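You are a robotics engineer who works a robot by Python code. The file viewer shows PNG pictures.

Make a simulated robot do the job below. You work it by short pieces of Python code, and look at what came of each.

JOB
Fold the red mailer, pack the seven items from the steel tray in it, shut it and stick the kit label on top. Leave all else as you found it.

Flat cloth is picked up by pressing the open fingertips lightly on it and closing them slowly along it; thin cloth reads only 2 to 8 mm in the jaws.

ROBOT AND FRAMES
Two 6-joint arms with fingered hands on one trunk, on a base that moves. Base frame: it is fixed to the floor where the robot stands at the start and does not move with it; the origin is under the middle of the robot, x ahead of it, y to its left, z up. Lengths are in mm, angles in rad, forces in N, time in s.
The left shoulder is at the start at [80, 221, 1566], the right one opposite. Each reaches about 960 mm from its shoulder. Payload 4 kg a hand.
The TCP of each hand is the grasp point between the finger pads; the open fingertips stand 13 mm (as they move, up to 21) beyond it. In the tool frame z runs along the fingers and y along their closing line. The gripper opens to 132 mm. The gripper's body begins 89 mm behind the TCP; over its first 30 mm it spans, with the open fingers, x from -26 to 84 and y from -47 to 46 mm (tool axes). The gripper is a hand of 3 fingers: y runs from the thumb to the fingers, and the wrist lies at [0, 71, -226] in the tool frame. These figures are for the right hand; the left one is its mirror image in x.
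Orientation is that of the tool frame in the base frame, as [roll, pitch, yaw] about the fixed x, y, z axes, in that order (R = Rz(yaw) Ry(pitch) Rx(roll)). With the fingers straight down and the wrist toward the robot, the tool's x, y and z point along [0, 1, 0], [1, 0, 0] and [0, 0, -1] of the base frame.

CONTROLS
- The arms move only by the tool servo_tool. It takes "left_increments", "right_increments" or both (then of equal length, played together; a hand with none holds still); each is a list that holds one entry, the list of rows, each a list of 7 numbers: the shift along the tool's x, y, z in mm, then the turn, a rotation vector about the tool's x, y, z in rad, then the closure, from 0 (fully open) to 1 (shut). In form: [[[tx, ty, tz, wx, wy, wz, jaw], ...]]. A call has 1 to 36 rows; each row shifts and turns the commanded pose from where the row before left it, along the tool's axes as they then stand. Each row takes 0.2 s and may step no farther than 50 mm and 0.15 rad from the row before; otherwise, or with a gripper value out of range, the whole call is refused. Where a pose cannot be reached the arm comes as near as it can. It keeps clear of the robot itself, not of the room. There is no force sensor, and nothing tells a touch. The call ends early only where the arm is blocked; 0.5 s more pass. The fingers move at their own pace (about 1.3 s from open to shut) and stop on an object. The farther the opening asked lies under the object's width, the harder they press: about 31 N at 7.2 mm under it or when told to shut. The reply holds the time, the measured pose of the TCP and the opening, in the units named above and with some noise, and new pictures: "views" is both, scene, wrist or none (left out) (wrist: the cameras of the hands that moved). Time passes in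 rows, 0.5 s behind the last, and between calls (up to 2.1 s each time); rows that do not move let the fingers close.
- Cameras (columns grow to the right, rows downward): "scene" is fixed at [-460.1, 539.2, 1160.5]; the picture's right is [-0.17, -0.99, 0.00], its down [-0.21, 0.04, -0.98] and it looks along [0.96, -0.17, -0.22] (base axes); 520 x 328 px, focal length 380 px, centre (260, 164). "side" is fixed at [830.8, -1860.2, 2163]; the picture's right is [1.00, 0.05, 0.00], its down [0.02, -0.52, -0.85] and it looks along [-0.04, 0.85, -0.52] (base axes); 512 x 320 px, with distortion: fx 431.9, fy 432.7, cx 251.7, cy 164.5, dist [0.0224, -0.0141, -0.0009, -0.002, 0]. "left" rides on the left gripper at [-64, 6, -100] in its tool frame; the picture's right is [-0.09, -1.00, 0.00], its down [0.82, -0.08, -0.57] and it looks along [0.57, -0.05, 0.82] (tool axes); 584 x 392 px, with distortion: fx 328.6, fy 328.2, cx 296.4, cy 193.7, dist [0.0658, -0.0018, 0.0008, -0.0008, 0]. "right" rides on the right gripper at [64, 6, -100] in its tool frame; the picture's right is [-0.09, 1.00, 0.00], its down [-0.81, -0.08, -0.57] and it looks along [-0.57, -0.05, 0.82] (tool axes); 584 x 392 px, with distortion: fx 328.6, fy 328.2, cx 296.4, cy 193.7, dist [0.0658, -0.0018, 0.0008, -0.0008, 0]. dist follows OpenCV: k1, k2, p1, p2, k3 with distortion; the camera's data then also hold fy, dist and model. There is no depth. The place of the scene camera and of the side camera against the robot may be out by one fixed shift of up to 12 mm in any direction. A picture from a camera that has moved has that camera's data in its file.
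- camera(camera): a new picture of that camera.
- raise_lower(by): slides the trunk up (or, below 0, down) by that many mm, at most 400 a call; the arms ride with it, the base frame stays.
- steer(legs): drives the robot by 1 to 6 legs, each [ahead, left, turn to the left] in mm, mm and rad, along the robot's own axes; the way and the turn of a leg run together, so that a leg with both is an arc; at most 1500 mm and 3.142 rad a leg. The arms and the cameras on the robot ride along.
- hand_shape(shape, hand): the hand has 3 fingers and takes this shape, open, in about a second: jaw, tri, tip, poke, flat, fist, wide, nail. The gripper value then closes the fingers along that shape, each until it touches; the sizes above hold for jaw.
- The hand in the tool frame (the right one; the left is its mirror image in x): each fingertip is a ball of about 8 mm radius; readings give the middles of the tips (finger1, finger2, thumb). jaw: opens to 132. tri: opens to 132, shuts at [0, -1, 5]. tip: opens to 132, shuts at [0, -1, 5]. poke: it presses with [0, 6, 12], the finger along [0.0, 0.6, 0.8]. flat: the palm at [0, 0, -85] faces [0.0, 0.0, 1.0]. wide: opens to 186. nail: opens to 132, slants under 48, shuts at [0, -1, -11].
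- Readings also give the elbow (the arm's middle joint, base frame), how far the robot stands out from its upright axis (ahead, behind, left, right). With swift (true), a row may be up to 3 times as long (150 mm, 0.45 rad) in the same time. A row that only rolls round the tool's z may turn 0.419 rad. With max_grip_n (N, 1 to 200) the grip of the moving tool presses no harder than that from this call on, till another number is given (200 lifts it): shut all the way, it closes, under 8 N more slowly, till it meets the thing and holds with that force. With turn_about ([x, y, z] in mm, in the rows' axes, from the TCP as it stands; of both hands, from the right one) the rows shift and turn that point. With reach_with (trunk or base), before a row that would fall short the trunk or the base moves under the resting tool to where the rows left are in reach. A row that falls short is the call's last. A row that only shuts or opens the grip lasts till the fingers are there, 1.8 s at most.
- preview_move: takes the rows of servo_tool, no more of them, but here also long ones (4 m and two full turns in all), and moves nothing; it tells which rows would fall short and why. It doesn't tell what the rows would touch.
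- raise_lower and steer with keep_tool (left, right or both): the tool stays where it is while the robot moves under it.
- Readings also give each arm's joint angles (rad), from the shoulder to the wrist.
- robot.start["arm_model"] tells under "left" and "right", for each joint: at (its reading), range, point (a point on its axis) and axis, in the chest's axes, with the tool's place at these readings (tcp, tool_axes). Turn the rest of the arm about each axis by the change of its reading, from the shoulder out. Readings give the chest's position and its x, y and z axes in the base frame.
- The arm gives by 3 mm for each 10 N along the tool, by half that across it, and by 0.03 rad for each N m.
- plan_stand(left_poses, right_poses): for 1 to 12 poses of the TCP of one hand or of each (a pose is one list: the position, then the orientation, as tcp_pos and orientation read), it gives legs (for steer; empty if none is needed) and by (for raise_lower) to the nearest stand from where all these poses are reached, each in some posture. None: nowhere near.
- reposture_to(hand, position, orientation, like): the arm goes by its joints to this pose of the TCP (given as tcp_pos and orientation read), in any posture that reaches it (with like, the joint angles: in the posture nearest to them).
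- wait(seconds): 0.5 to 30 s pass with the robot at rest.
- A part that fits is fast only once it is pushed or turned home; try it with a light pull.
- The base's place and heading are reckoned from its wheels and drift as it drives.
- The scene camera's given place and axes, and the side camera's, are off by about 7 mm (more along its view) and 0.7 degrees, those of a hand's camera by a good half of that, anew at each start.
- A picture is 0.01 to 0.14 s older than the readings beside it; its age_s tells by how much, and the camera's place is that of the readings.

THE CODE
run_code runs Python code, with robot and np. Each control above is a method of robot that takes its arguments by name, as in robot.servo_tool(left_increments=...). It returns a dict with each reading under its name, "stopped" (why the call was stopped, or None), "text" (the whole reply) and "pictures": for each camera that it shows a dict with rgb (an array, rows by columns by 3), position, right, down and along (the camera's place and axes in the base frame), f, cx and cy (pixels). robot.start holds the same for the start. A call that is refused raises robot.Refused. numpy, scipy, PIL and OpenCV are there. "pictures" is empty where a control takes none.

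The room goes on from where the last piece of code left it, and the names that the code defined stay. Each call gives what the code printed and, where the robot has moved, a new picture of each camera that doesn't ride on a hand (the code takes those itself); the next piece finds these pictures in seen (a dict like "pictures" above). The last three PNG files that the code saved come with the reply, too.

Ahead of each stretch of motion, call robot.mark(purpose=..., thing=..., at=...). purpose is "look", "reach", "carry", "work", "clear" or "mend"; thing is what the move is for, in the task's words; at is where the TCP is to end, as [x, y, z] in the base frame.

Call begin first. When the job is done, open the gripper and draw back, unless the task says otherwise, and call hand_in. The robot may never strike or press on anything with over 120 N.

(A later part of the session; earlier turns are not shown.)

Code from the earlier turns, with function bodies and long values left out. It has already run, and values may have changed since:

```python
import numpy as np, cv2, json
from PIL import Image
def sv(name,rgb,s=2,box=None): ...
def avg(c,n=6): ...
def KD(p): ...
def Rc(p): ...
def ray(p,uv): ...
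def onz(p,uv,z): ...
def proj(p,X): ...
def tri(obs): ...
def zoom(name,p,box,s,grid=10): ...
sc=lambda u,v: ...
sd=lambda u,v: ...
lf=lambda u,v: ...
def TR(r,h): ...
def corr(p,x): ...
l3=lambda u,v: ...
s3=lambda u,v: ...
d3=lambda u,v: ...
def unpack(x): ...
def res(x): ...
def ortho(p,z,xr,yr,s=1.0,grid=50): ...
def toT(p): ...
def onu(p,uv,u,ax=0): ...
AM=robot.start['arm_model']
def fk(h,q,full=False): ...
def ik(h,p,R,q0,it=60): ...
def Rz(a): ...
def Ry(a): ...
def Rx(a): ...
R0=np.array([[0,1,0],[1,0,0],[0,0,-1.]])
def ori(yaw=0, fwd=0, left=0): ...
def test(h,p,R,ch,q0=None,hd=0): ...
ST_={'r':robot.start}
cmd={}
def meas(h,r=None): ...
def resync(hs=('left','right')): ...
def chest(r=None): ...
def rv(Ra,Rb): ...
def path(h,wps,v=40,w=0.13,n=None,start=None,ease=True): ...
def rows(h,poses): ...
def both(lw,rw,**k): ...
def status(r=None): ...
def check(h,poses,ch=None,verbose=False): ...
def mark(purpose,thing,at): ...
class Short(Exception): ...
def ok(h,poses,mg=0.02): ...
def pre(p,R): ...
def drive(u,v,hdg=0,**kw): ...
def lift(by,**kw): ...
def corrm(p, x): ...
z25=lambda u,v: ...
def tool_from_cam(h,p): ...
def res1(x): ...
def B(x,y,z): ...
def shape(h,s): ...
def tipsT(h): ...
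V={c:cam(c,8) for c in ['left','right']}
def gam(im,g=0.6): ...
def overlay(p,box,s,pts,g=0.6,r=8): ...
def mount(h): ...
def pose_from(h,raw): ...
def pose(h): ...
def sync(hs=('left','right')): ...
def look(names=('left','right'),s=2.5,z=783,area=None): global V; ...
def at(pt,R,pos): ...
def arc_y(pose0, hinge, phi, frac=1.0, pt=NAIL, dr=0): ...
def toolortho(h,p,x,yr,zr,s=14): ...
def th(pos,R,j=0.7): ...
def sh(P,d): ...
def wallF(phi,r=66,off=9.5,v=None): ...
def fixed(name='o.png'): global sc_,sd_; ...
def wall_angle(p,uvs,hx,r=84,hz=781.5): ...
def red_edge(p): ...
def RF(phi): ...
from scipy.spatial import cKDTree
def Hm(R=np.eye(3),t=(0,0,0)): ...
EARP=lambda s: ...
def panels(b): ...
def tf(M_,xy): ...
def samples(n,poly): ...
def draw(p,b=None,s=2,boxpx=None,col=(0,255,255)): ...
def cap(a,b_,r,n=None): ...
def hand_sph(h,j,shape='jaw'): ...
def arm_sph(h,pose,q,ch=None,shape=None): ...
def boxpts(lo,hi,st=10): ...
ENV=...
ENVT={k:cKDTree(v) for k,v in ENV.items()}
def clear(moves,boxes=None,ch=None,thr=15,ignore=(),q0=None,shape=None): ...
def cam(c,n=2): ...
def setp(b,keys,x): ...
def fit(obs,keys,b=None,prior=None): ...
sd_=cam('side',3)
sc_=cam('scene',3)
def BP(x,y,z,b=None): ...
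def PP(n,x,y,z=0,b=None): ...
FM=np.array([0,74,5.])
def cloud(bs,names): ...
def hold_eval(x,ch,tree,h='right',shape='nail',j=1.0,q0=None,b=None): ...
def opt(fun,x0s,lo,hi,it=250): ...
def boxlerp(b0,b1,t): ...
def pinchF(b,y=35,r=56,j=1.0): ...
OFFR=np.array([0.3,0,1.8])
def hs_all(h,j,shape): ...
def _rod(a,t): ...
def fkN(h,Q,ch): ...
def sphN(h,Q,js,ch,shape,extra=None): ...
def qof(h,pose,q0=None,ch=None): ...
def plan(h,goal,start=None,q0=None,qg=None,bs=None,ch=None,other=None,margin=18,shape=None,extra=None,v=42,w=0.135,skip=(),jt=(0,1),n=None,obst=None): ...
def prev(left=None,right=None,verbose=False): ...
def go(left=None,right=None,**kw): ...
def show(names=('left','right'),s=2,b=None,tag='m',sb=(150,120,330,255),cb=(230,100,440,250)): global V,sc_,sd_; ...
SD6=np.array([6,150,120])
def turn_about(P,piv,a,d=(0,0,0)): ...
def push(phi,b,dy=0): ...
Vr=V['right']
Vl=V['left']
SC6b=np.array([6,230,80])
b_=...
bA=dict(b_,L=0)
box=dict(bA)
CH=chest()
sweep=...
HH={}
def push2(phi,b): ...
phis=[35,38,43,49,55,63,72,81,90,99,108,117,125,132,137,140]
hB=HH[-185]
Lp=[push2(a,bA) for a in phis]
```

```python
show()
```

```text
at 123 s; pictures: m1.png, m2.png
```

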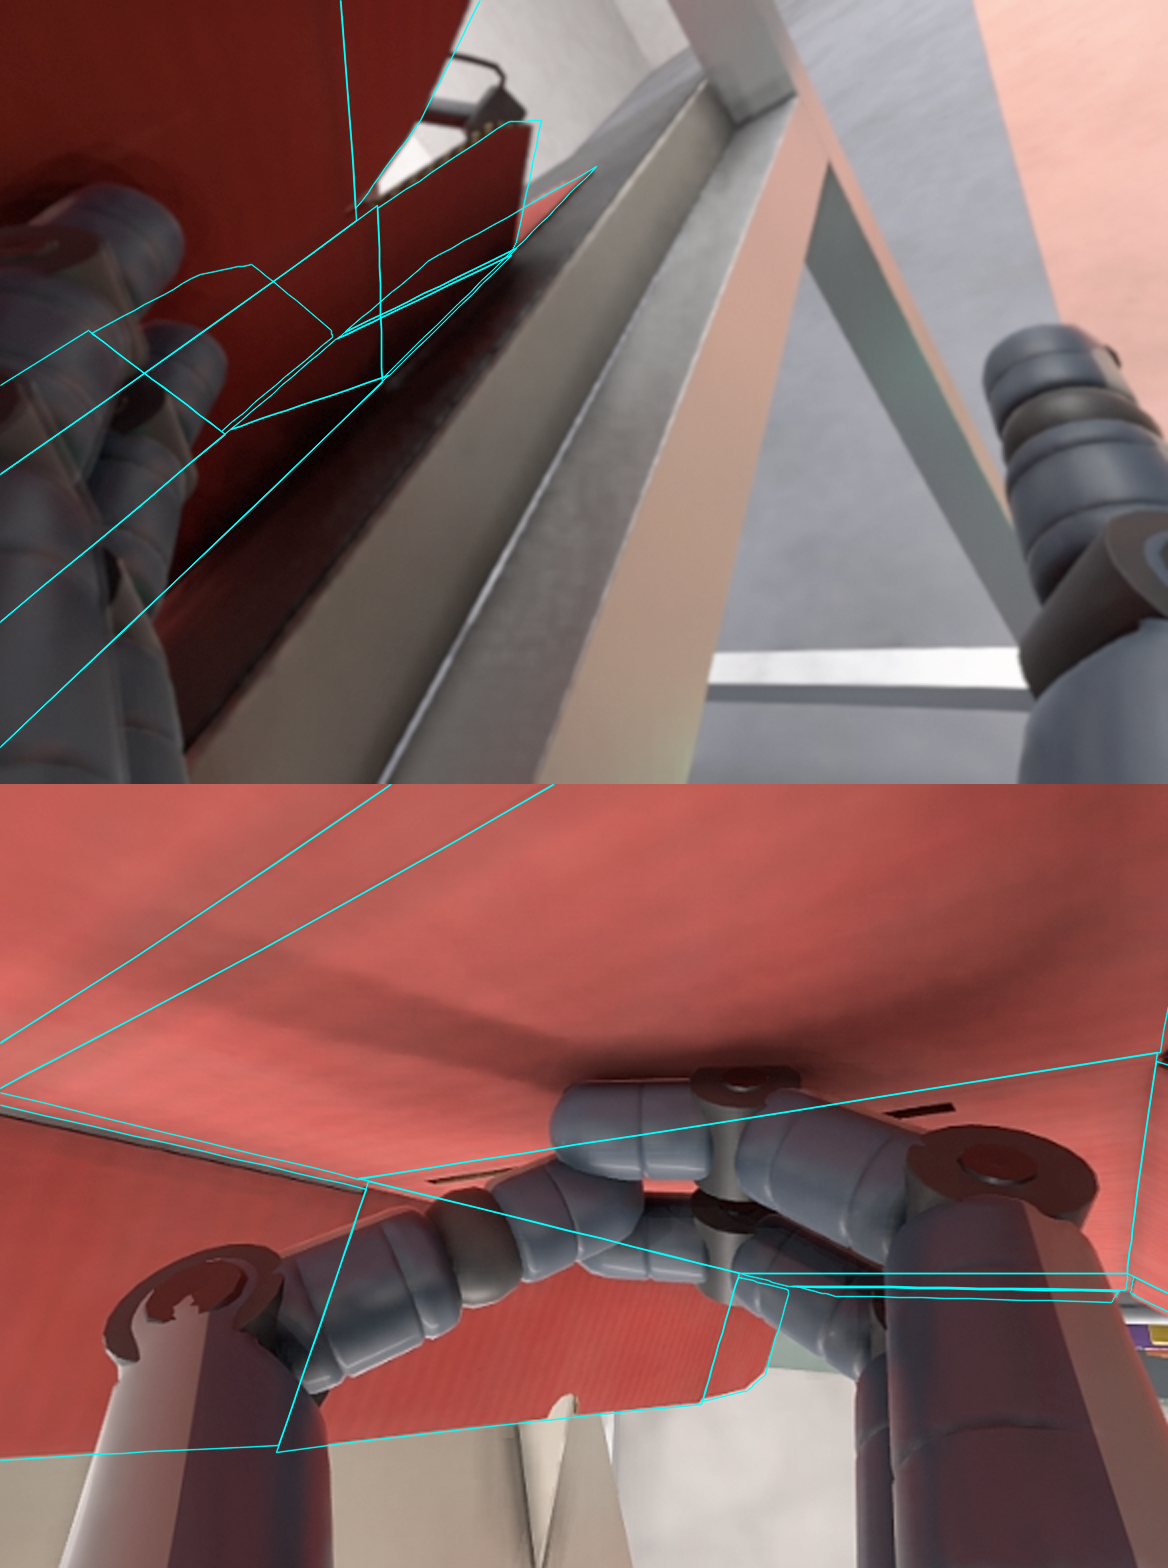

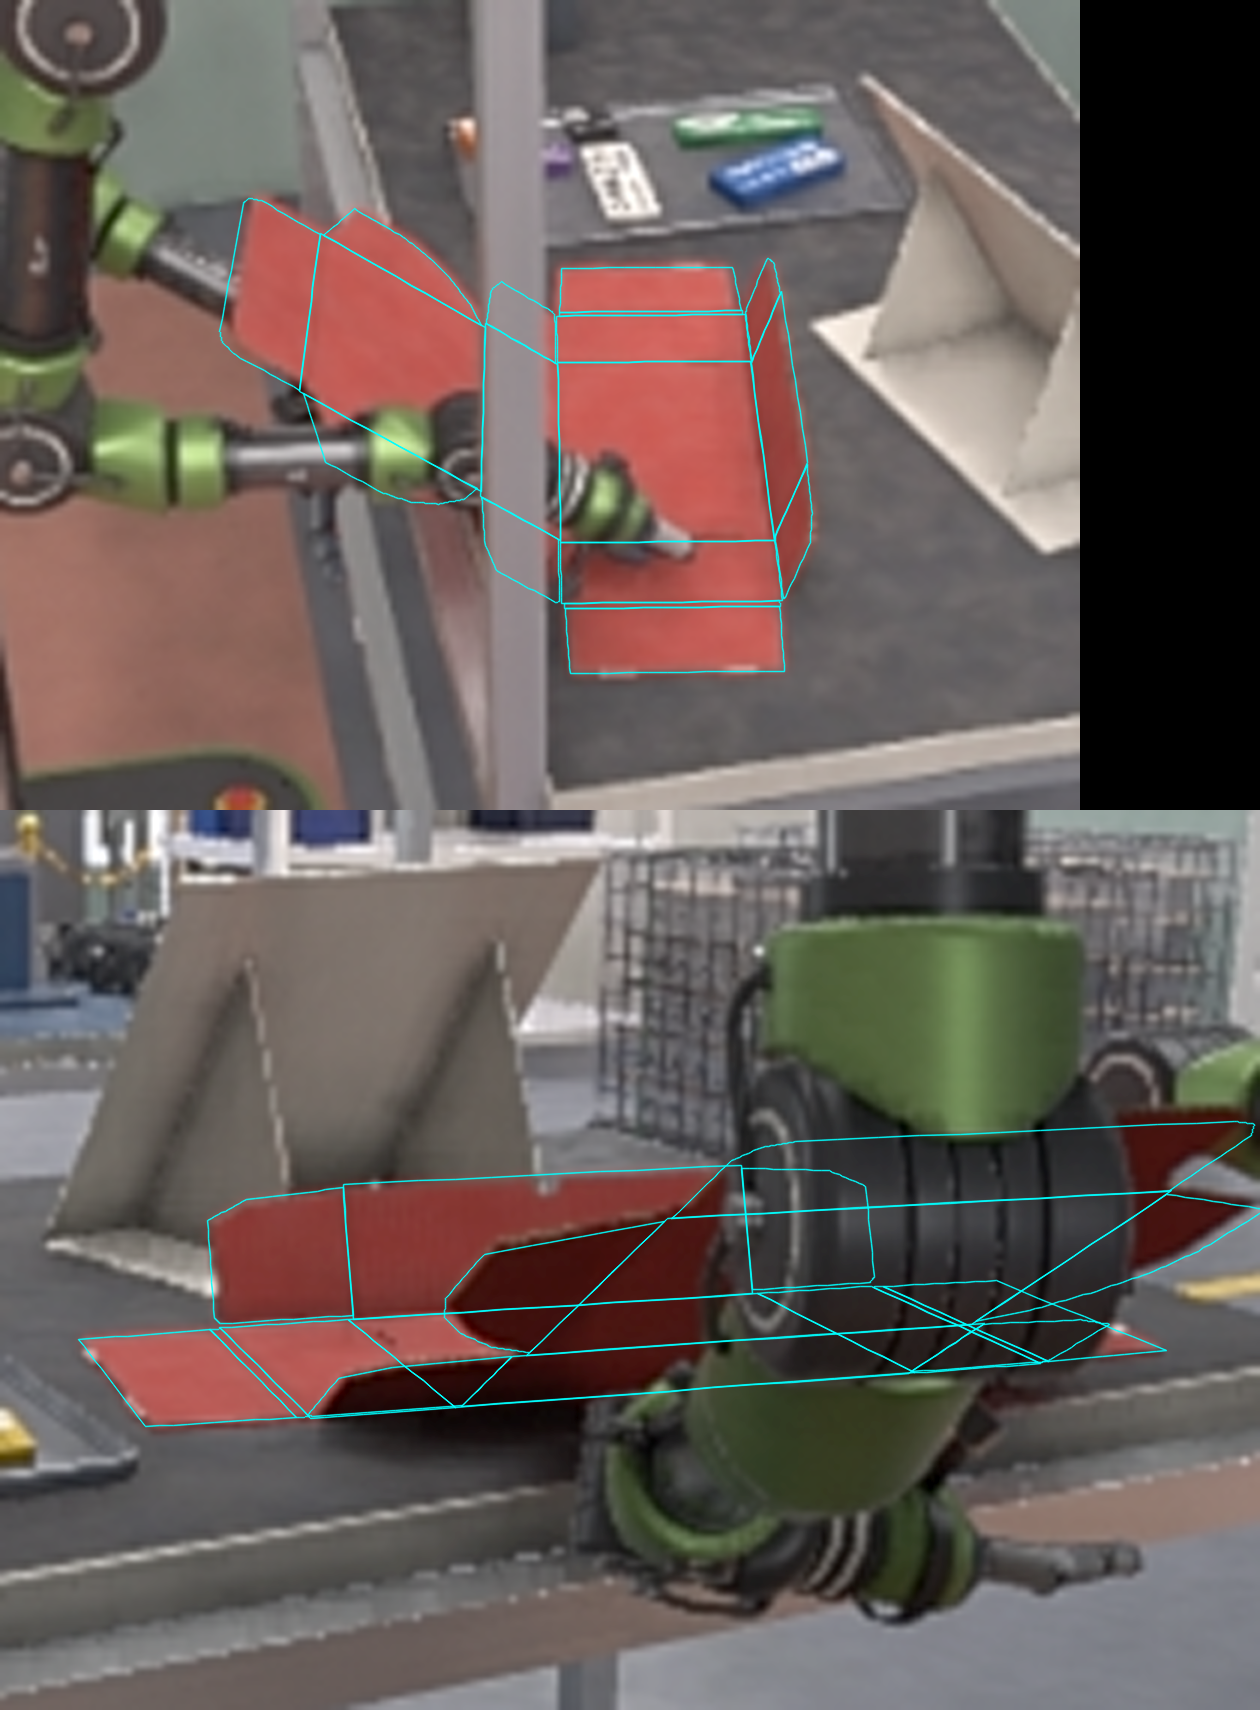

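```python
hB=HH[-185]
pH=hB[5]-OFFR; RHB=hB[6]
Rw=[(cmd['right'][0]+[3,-2,18],None,1.0),(pH+[-8,2,9],RHB,1.0),(pH+[0,0,-10.5],RHB,1.0)]
Rp=path('right',Rw,v=25)
print(len(Rp)); q=clear(dict(right=Rp),thr=20)
Lp=[push2(a,bA) for a in phis]
print([np.round(p[0]) for p in Lp], cmd['left'][0])
keep=cmd['right']; cmd['right']=[hB[5],RHB,1.0]
clear(dict(left=Lp),[dict(bA,K=a) for a in phis],q0=dict(right=q['right']),thr=20)
cmd['right']=keep
print(prev(left=Lp))
```

```text
6
r.f1-table -7@5 | r.f1tip-SR -6@5 | r.f1-SR -6@5 | r.cam-IR -6@5 | r.cam-table -5@5 | r.thtip-SR 0@5 | l.f1tip-L 1@0 | l.f1-L 7@0 | r.f2tip-SR 7@5 | r.th-FR 7@5 | l.f2tip-L 8@0 | r.th-SR 9@5 | r.th-table 9@5 | r.f2-SR 11@5 | r.f2-table 12@5 | l.f2-L 15@5 | r.th-sR 15@5 | l.f2tip-K 16@0 | r.thtip-FR 17@5 | r.thtip-sR 17@5 | r.th-IR 18@5
{'right': ('miss 0.0 margin 0.26', [0.24, -0.13, 0.0, 1.58, 0.54, -0.36, -2.74])}
[array([ 516., -224.,  792.]), array([ 521., -230.,  796.]), array([ 529., -241.,  802.]), array([ 539., -253.,  806.]), array([ 549., -264.,  808.]), array([ 559., -276.,  814.]), array([ 572., -281.,  817.]), array([ 584., -285.,  818.]), array([ 592., -288.,  817.]), array([ 601., -292.,  820.]), array([ 609., -294.,  823.]), array([ 617., -297.,  824.]), array([ 625., -299.,  824.]), array([ 631., -301.,  824.]), array([ 636., -302.,  823.]), array([ 638., -303.,  822.])] [ 522.71 -215.8   787.96]
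l.f1tip-K 1@6 | l.f1tip-L 1@0 | l.f2tip-K 1@10 | r.f1tip-SR 2@15 | r.f1-SR 5@0 | l.f1tip-DR 6@5 | r.f1-table 6@15 | r.cam-IR 6@0 | r.cam-table 7@0 | l.f1-L 8@1 | l.f2tip-L 8@3 | r.th-FR 10@0 | r.f2-DR 11@15 | r.f1-KR 12@15 | l.f1tip-KR 13@6 | l.f2-K 13@6 | r.thtip-SR 13@15 | l.f1-K 14@6 | l.f2-L 15@0 | r.f2-KR 15@15 | r.palm-KR 18@13
{'left': ('miss 0.0 margin 0.78', [-0.63, -0.12, 0.0, 1.51, 1.31, -1.0, -0.02])}
True
at 125 s; pictures: scene, side
```

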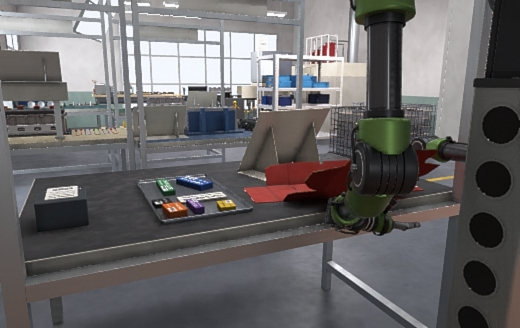

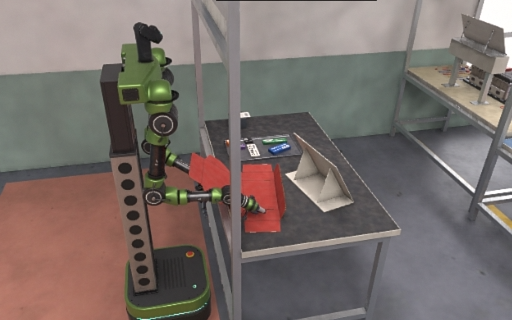

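```python
mark('reach','red mailer: hold the side panel down',hB[5])
go(right=Rp,quiet=False)
mark('work','red mailer: fold the back wall up',Lp[9][0])
go(left=Lp[:10],quiet=False)
box=dict(bA,K=99)
show()
```

```text
{"right joints allow a turn about the tool's z of": [0.0, 0.0]}
left [ 522.9 -217.2  790.9] err [ 0.2 -1.4  2.9] rot [-0.3  0.   0.3] gap 131.7 q [-0.4  -0.31  0.    1.41  1.36 -1.27 -1.03]
right [ 803.6 -349.7  793.5] err [-1.5  0.7 11.8] rot [ 0.4  0.  -0.3] gap 0.0 q [ 0.24 -0.14  0.    1.63  0.5  -0.39 -2.69]
t 128.0 chest [ 228.8 -118.9 1367.2] stopped None
{"left joints allow a turn about the tool's z of": [3.84, -1.571]}
left [ 603.8 -290.   824.5] err [3.1 1.7 4.1] rot [-0.   0.1  0.8] gap 131.6 q [-0.65 -0.21  0.    1.54  1.36 -0.96 -0.29]
right [ 803.9 -350.2  793.4] err [-1.2  0.2 11.7] rot [ 0.6  0.4 -0.5] gap 0.0 q [ 0.24 -0.14  0.    1.64  0.48 -0.39 -2.67]
t 131.5 chest [ 228.6 -119.1 1366.9] stopped None
at 138 s; pictures: scene, side, m1.png, m2.png
```

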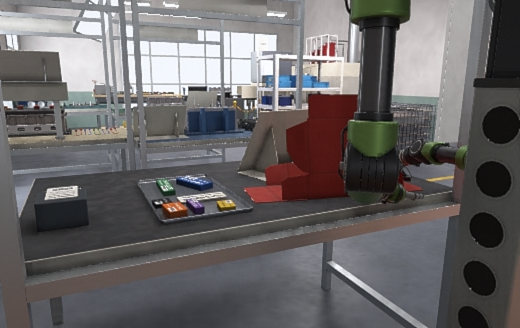

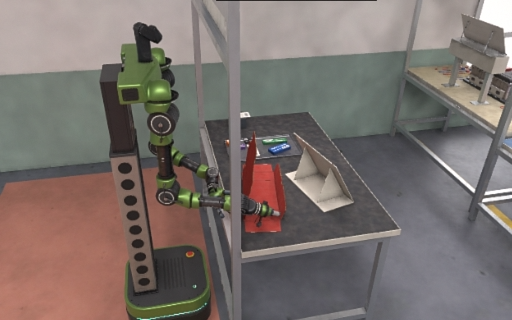

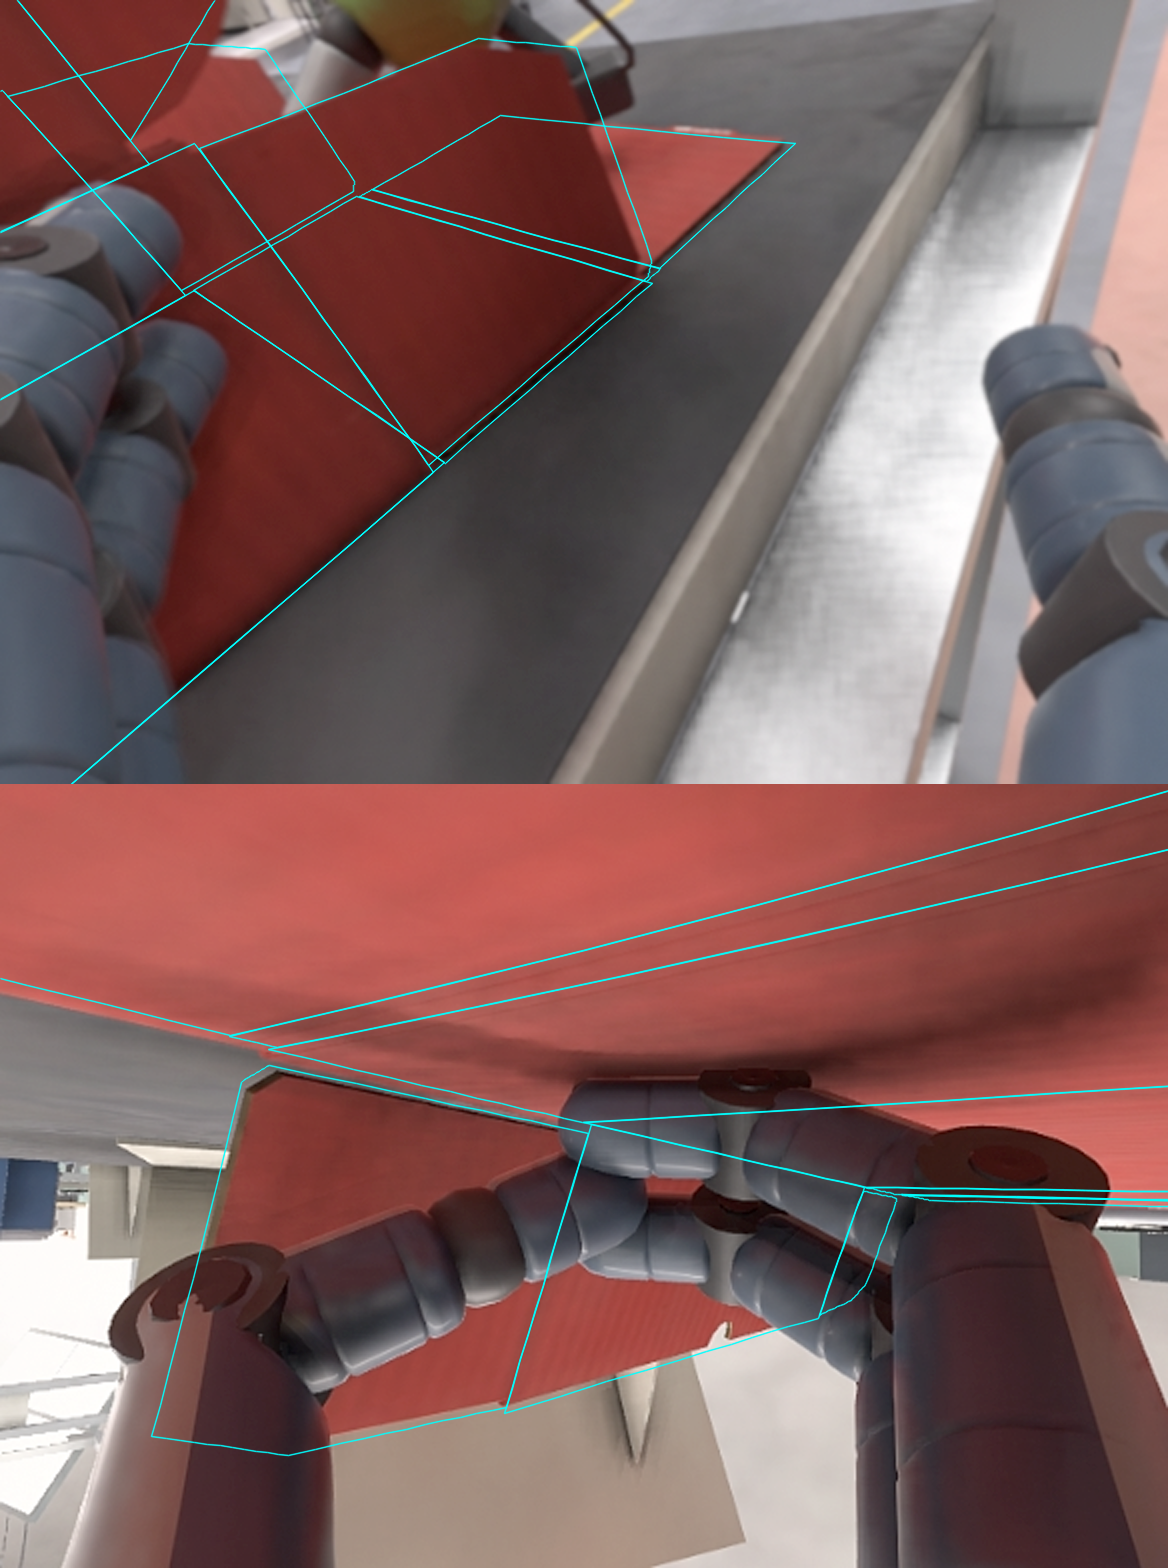

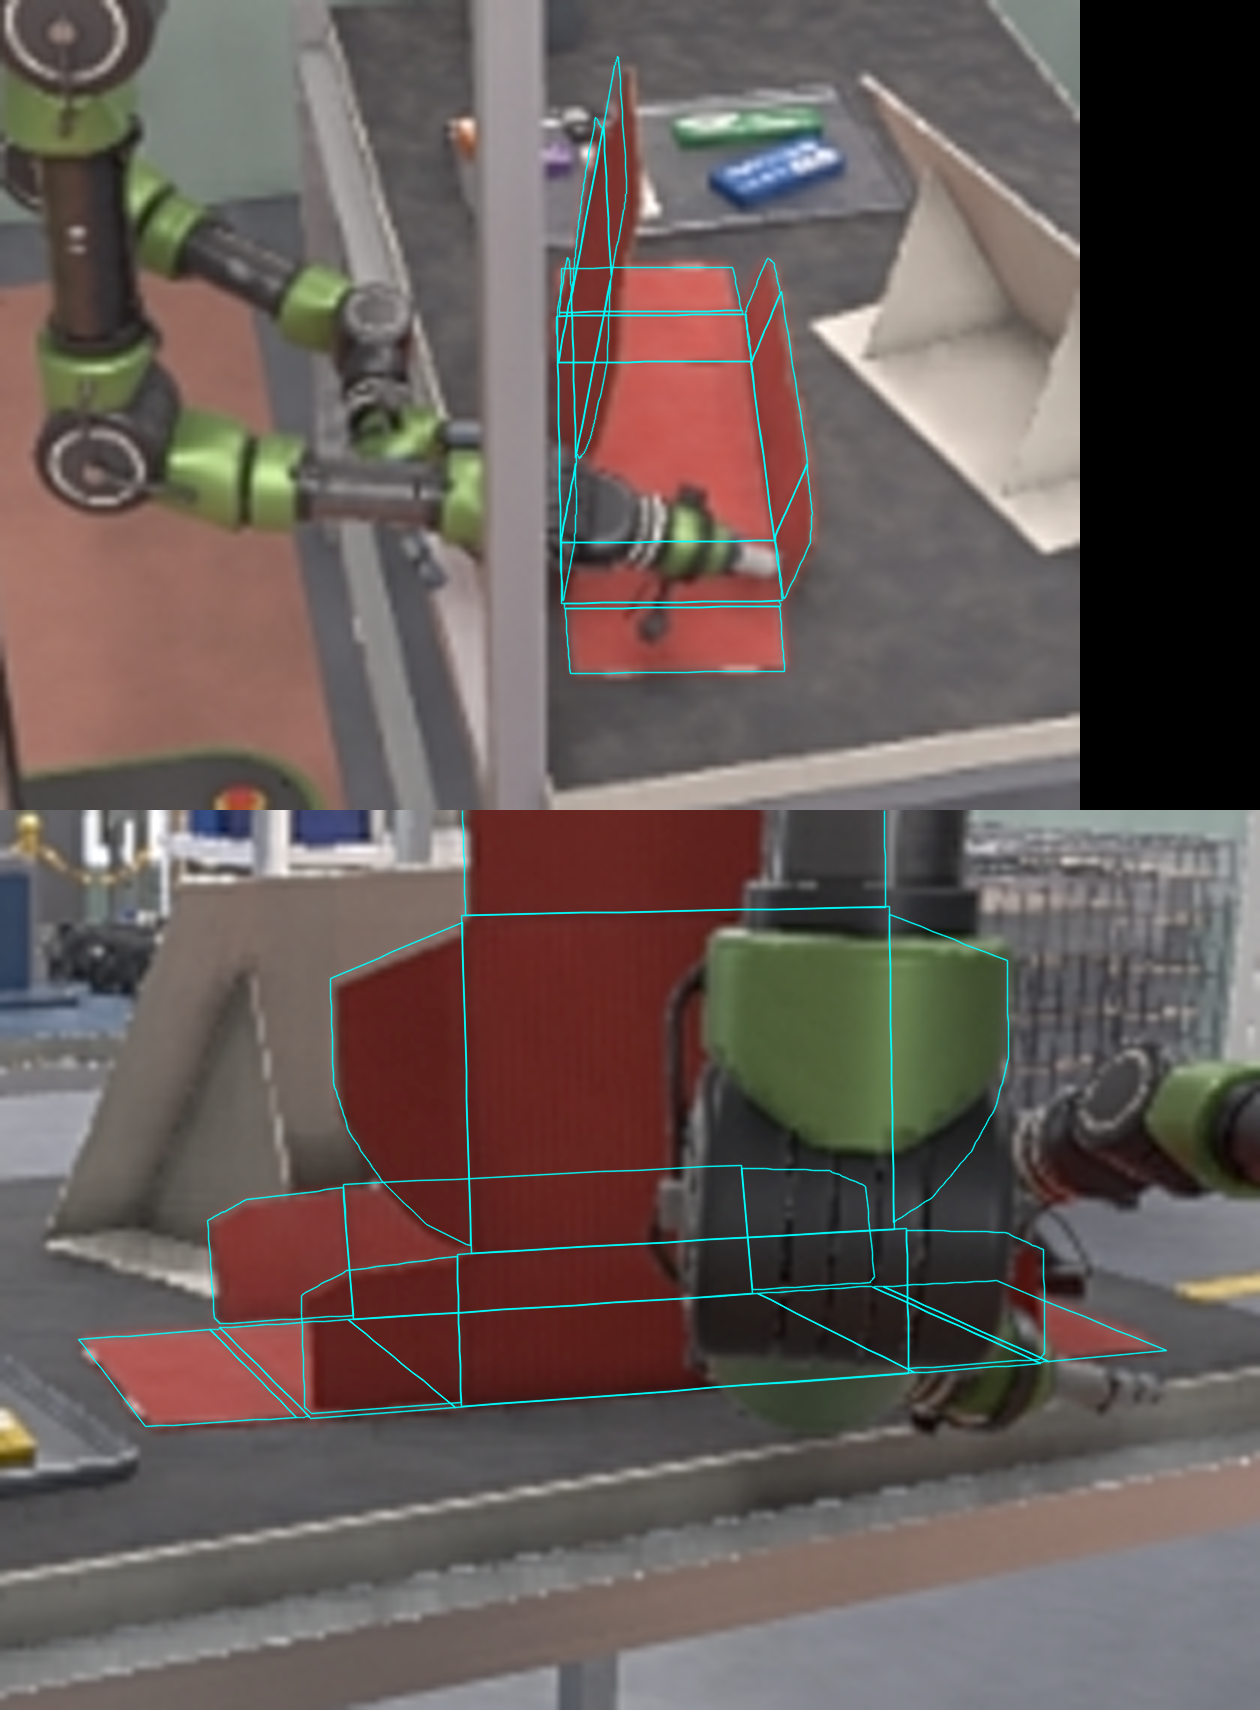

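```python
mark('work','red mailer: over-fold the back wall crease',Lp[14][0])
go(left=Lp[10:15],quiet=False)
box=dict(bA,K=138)
show(names=('left',))
```

```text
{"left joints allow a turn about the tool's z of": [4.014, -1.571]}
left [ 636.3 -302.2  825.2] err [0.6 0.  2.5] rot [-0.1 -0.   0.6] gap 131.2 q [-0.64 -0.14  0.    1.53  1.31 -0.99 -0.03]
right [ 805.2 -351.2  793.1] err [ 0.2 -0.8 11.4] rot [ 0.6  0.4 -0.4] gap 0.0 q [ 0.24 -0.14  0.    1.64  0.48 -0.39 -2.67]
t 140.5 chest [ 228.9 -119.5 1366.9] stopped None
at 145 s; pictures: scene, side, m1.png, m2.png
```

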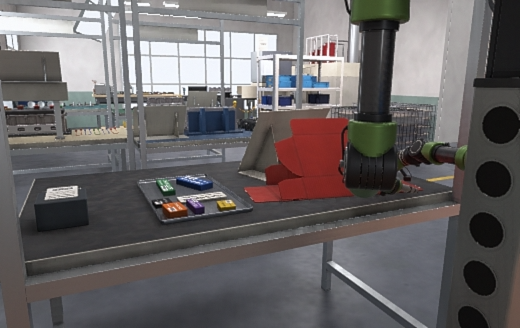

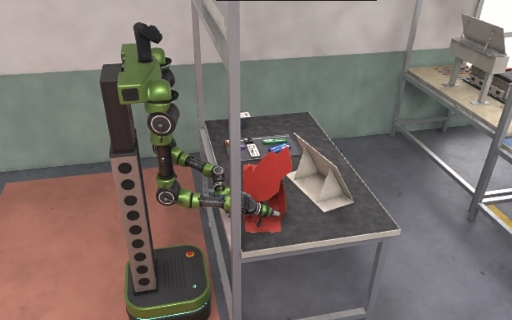

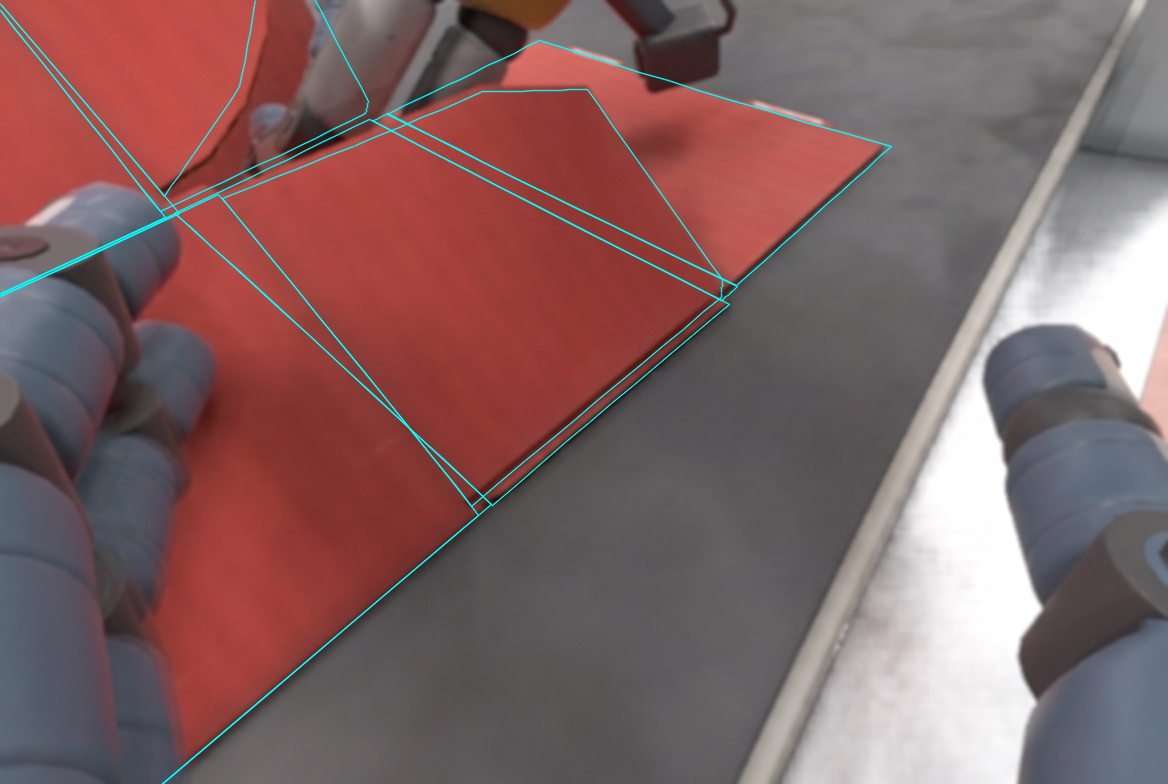

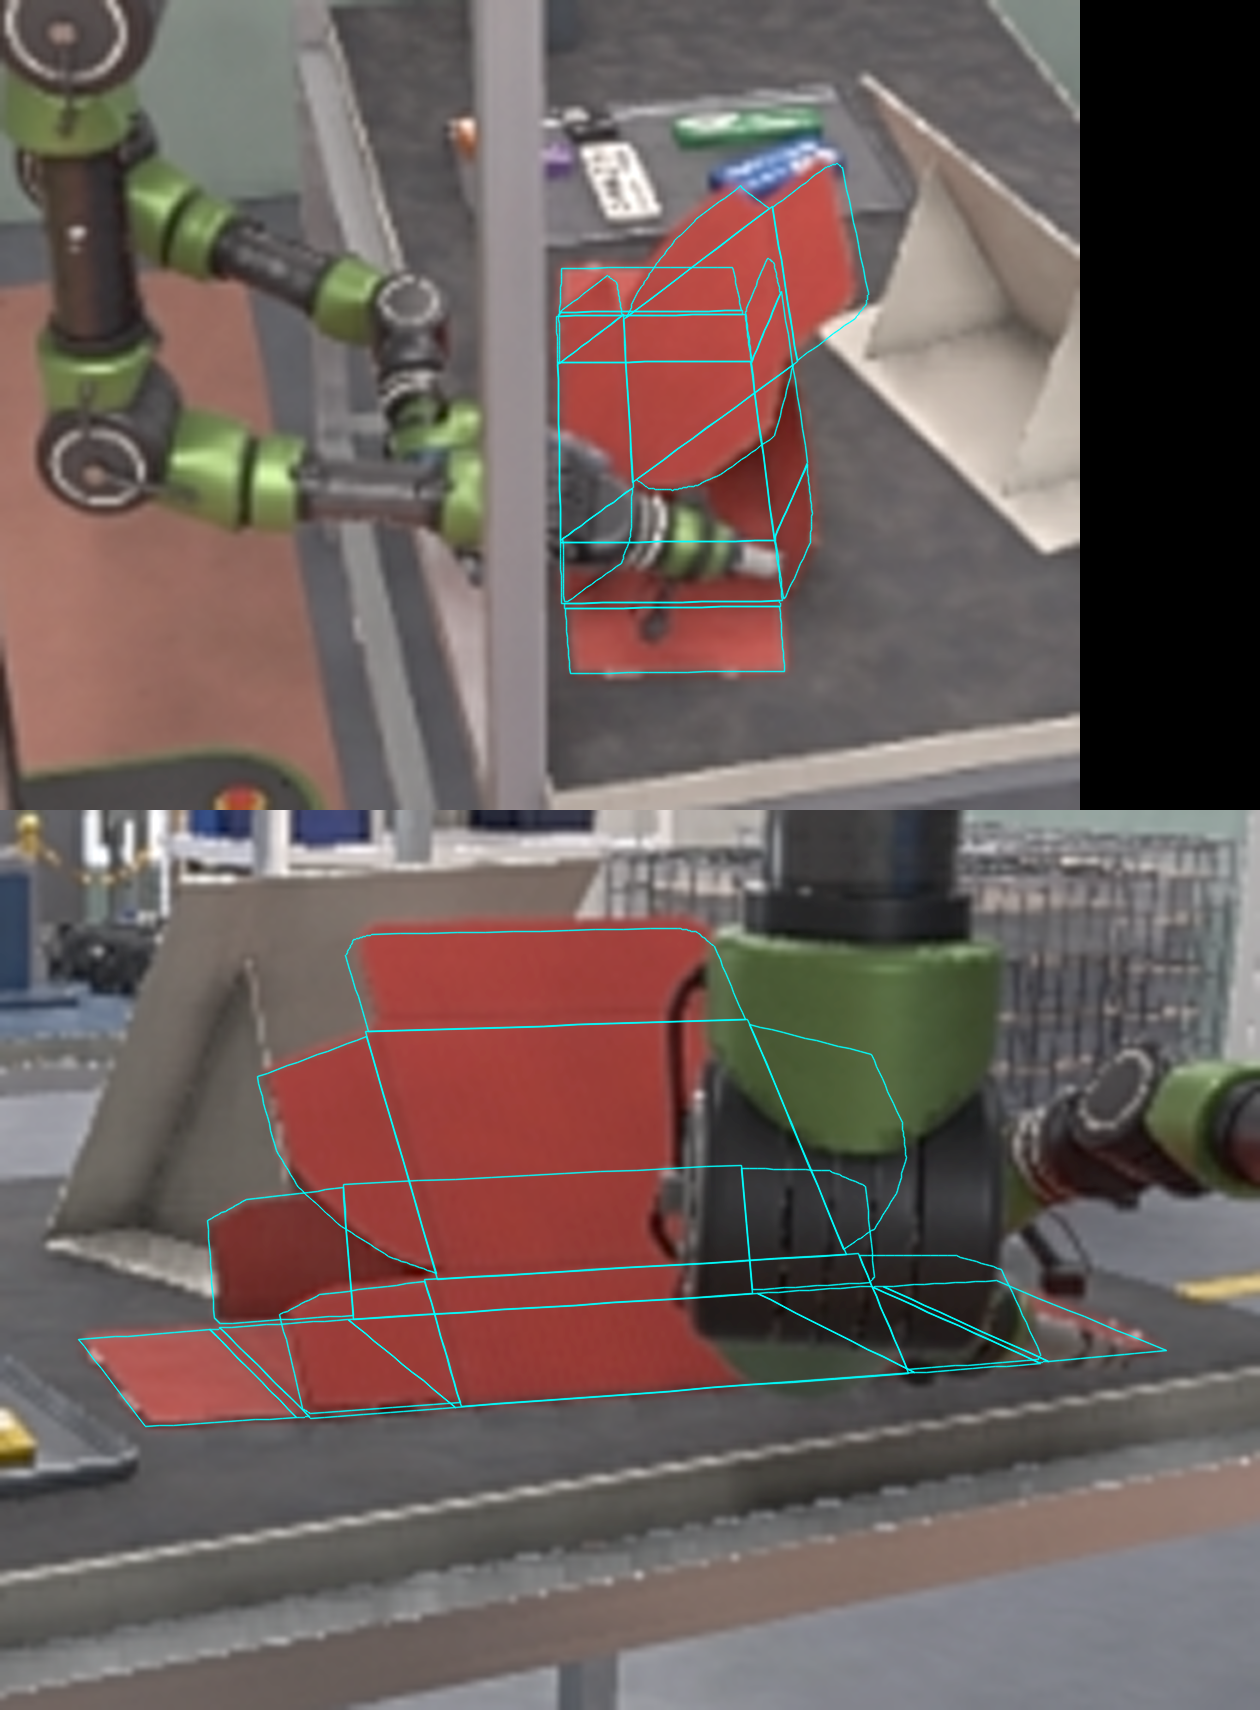

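```python
print(EARP(0)); 
back=[140,142,142,132,117,99,81,66,55]
Lb=[push2(a,bA) for a in back]
bK=dict(bA,K=66)
# waiting place of the left hand: left of the lid's sweep, ready for the ears
RW=ori(-90,25,-30)
st=Lb[-1]
Lw=path('left',[(st[0]+[-45,25,5],None,0.1),([470,-60,850],Rx(-70)@Ry(-15)@Rz(-90)@R0,0.5),([480,190,880],RW,1.0)],start=st,v=48)
print(len(Lw))
clear(dict(left=Lb+Lw),[dict(bA,K=max(a,66)) for a in back]+[bK],thr=30)
print(prev(left=Lb+Lw))
for h in ('left','right'): print(np.round(AM[h]['range'],2).tolist())
print(chest(), fk('left',np.zeros(7),True)[2].round())
```

```text
[[ 0.   2.5]
 [85.   2.5]
 [88.5  6. ]
 [88.5 66. ]
 [63.  77.5]
 [ 0.  82. ]]
19
l.elbow-body -51@23 | l.upper-body -43@26 | l.fore-body -38@25 | r.f1-table -7@0 | r.f1tip-SR -6@0 | r.f1-SR -6@27 | r.cam-IR -6@0 | r.cam-table -5@27 | r.thtip-SR 0@0 | l.f1tip-L 1@7 | l.f2tip-K 1@0 | l.f1tip-K 2@7 | l.f1tip-DR 6@7 | r.f2tip-SR 7@0 | r.th-FR 7@0 | r.th-SR 9@27 | r.th-table 9@0 | r.palm-KR 10@0 | l.f1-L 11@7 | r.f2-SR 11@0 | r.f2-table 12@27 | l.f1tip-KR 13@7 | l.f2tip-L 13@7 | l.f2-K 13@1 | r.f1-KR 13@2 | r.f2-KR 13@1 | l.f1-K 15@6 | r.th-sR 15@27 | l.f2-L 16@7 | r.thtip-FR 17@0 | r.thtip-sR 17@0 | r.th-IR 18@0 | r.neck-KR 18@3 | r.f2-DR 19@2 | l.f2tip-KR 20@0 | r.thtip-IR 22@0 | l.f2tip-DR 23@7 | r.f1-sR 23@27 | l.f1-DR 24@7 | r.f2-base 26@0 | r.f1-IR 27@0 | r.f2tip-base 27@27 | r.f1tip-sR 28@0 | r.palm-DR 29@0 | r.wrist-DR 29@6
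{'left': ('miss 0.0 margin 0.11', [1.03, -0.63, 0.0, 2.46, 0.16, -1.47, -2.33])}
left hand would fall short: row 22, 23, 24, 25, 26, 27, 28 (row 22: the arm would meet the robot's body; short by 19.0 mm and 0.07 rad; no clear posture reaches the last pose from here; it does with the base 100.0 mm ahead and 0.0 to the left; it does with the tool turned by [0.07, -0.209, 0.14] rad about the base axes; with reach_with the robot looks for a place from which the rows are in reach)
False
[[-1.87, 1.87], [-1.15, 2.16], [0.0, 0.0], [0.03, 2.57], [-2.86, 2.86], [-2.01, 2.01], [-3.0, 3.0]]
[[-1.87, 1.87], [-1.15, 2.16], [0.0, 0.0], [0.03, 2.57], [-2.86, 2.86], [-2.01, 2.01], [-3.0, 3.0]]
(array([ 228.94, -119.51, 1366.9 ]), array([[ 1.,  0., -0.],
       [-0.,  1.,  0.],
       [ 0., -0.,  1.]])) [[  74.  222.  104.]
 [  74.  222.    0.]
 [  75.  222. -112.]
 [ 114.  222. -375.]
 [  76.  222. -484.]
 [  77.  222. -717.]
 [  77.  221. -787.]]
at 148 s; pictures: scene, side
```

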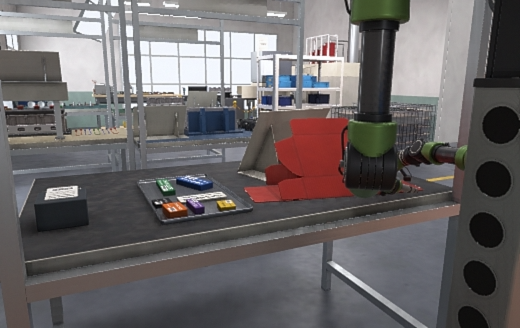

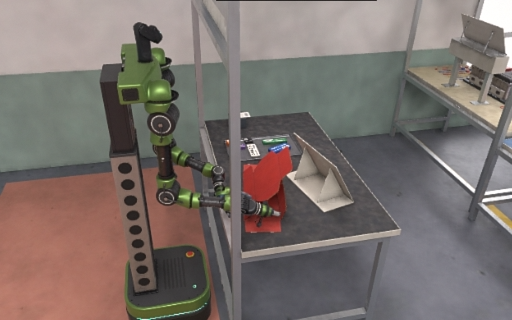

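```python
print(ENVT['body'].data.min(0),ENVT['body'].data.max(0))
BODY0=ENVT['body'].data.copy(); CH0=np.array([230.4,-120,1366.4])
def setbody(c):
    ENVT['body']=cKDTree(BODY0+np.r_[c[0]-CH0[0],c[1]-CH0[1],0])
def touch(h,R,j,b,n,loc,pt=None,gap=0,parts=None,shape='jaw'):
    """pose whose nearest hand sphere touches the outer face of panel n near local point loc"""
    M_,poly=panels(b)[n]; hs=hand_sph(h,j,shape); S=np.vstack([v for k,v in hs.items() if (parts is None and k not in('palm','cam','neck')) or (parts and k in parts)])
    pt=np.array([0,0,5.]) if pt is None else np.array(pt,float)
    p=tf(M_,np.array([[loc[0],loc[1],-25.]]))[0]-R@pt; T=cKDTree(tf(M_,samples(n,poly)))
    for k in range(8):
        W=S[:,:3]@R.T+p; L_=(W-M_[:3,3])@M_[:3,:3]
        ins=np.array([cv2.pointPolygonTest(poly.astype(np.float32),(float(x),float(y)),True) for x,y in L_[:,:2]]); o=np.maximum(0,-ins)
        rr=S[:,3]+1+gap; m=o<rr
        d=(-L_[m,2]-np.sqrt(rr[m]**2-o[m]**2)).min(); p=p+M_[:3,2]*d
        if abs(d)<0.1: break
    return [p,R,j]
def mirror(P,vc): return [P[0]*[1,-1,1]+[0,2*vc,0],np.diag([1,-1,1.])@P[1]@np.diag([-1,1,1.]),P[2]]
b2=dict(bA,c=np.array([635,-155,781.3]),a=-180,K=66)
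CH=(np.array([80,-155,1400.]),np.eye(3)); setbody(CH[0])
ths=[0,20,45,70,95,120,140]
for yaw,q0 in ((-90,[0,.3,0,1.4,0,-1.3,1.5]),(90,[0,.3,0,1.4,0,-1.3,-1.5])):
    for nm,sg,fw in (('FR',1,np.linspace(18,0,7)),('KR',-1,np.linspace(-10,15,7))):
        bs=[dict(b2,**{nm:t}) for t in ths]
        ysg=np.sign(panels(b2)[nm][1][:,1].mean())
        ps=[touch('left',ori(yaw,f,-42),1.0,b,nm,(62,ysg*45)) for b,f in zip(bs,fw)]
        print(yaw,nm,[p[0].round().tolist() for p in ps])
        keep=cmd['right']; cmd['right']=[np.array([640,-400,1000.]),ori(90),1.0]
        clear(dict(left=ps),bs,ch=CH,thr=20,q0=dict(left=q0,right=[0,.3,0,1.4,0,-1.3,-1.5])); cmd['right']=keep
```

```text
[ 100. -232.  600.] [ 233.  -12. 1300.]
-90 FR [[502.0, 46.0, 820.0], [524.0, 52.0, 826.0], [553.0, 46.0, 836.0], [577.0, 24.0, 843.0], [589.0, -4.0, 847.0], [590.0, -29.0, 847.0], [583.0, -50.0, 845.0]]
l.f1tip-FR 1@4 | l.f2-FR 1@0 | l.f1-FR 2@4 | l.f2tip-FR 2@3 | l.thtip-FR 15@4
{'left': ('miss 0.0 margin 0.25', [-0.04, 0.12, 0.0, 1.63, 0.03, -1.76, -1.52])}
-90 KR [[778.0, 46.0, 812.0], [757.0, 55.0, 821.0], [726.0, 50.0, 835.0], [700.0, 28.0, 846.0], [687.0, -6.0, 852.0], [687.0, -32.0, 851.0], [695.0, -52.0, 848.0]]
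l.f1tip-KR 1@4 | l.f1-KR 1@0 | l.f2tip-KR 1@4 | l.f2-KR 3@4 | l.thtip-KR 12@6 | l.th-table 16@0 | l.f1-DR 17@0 | l.f2-DR 17@1
{'left': ('miss 541.6 margin 0.00', [0.07, 0.65, 0.0, 0.9, 0.03, -1.35, 3.0])}
90 FR [[509.0, 46.0, 822.0], [533.0, 48.0, 829.0], [558.0, 41.0, 837.0], [578.0, 22.0, 844.0], [589.0, -5.0, 847.0], [587.0, -34.0, 846.0], [579.0, -53.0, 844.0]]
l.f1tip-FR 1@0 | l.f2tip-FR 1@6 | l.thtip-FR 1@4 | l.th-FR 1@2 | l.f1-FR 3@0 | l.f2-FR 14@6
{'left': ('miss 665.7 margin 0.00', [0.14, 0.76, 0.0, 0.44, 1.41, -1.63, -3.0])}
90 KR [[767.0, 46.0, 817.0], [748.0, 51.0, 825.0], [721.0, 45.0, 837.0], [698.0, 24.0, 847.0], [687.0, -6.0, 852.0], [689.0, -35.0, 851.0], [699.0, -55.0, 846.0]]
l.f1tip-KR 1@6 | l.thtip-KR 1@4 | l.th-KR 1@0 | l.f2-KR 4@0 | l.f2tip-KR 5@0 | l.th-DR 13@0 | l.f1-KR 17@6
{'left': ('miss 718.3 margin 0.00', [0.18, 0.82, 0.0, 0.47, 1.49, -1.48, -3.0])}
at 148 s; pictures: none, as the robot has not moved
```

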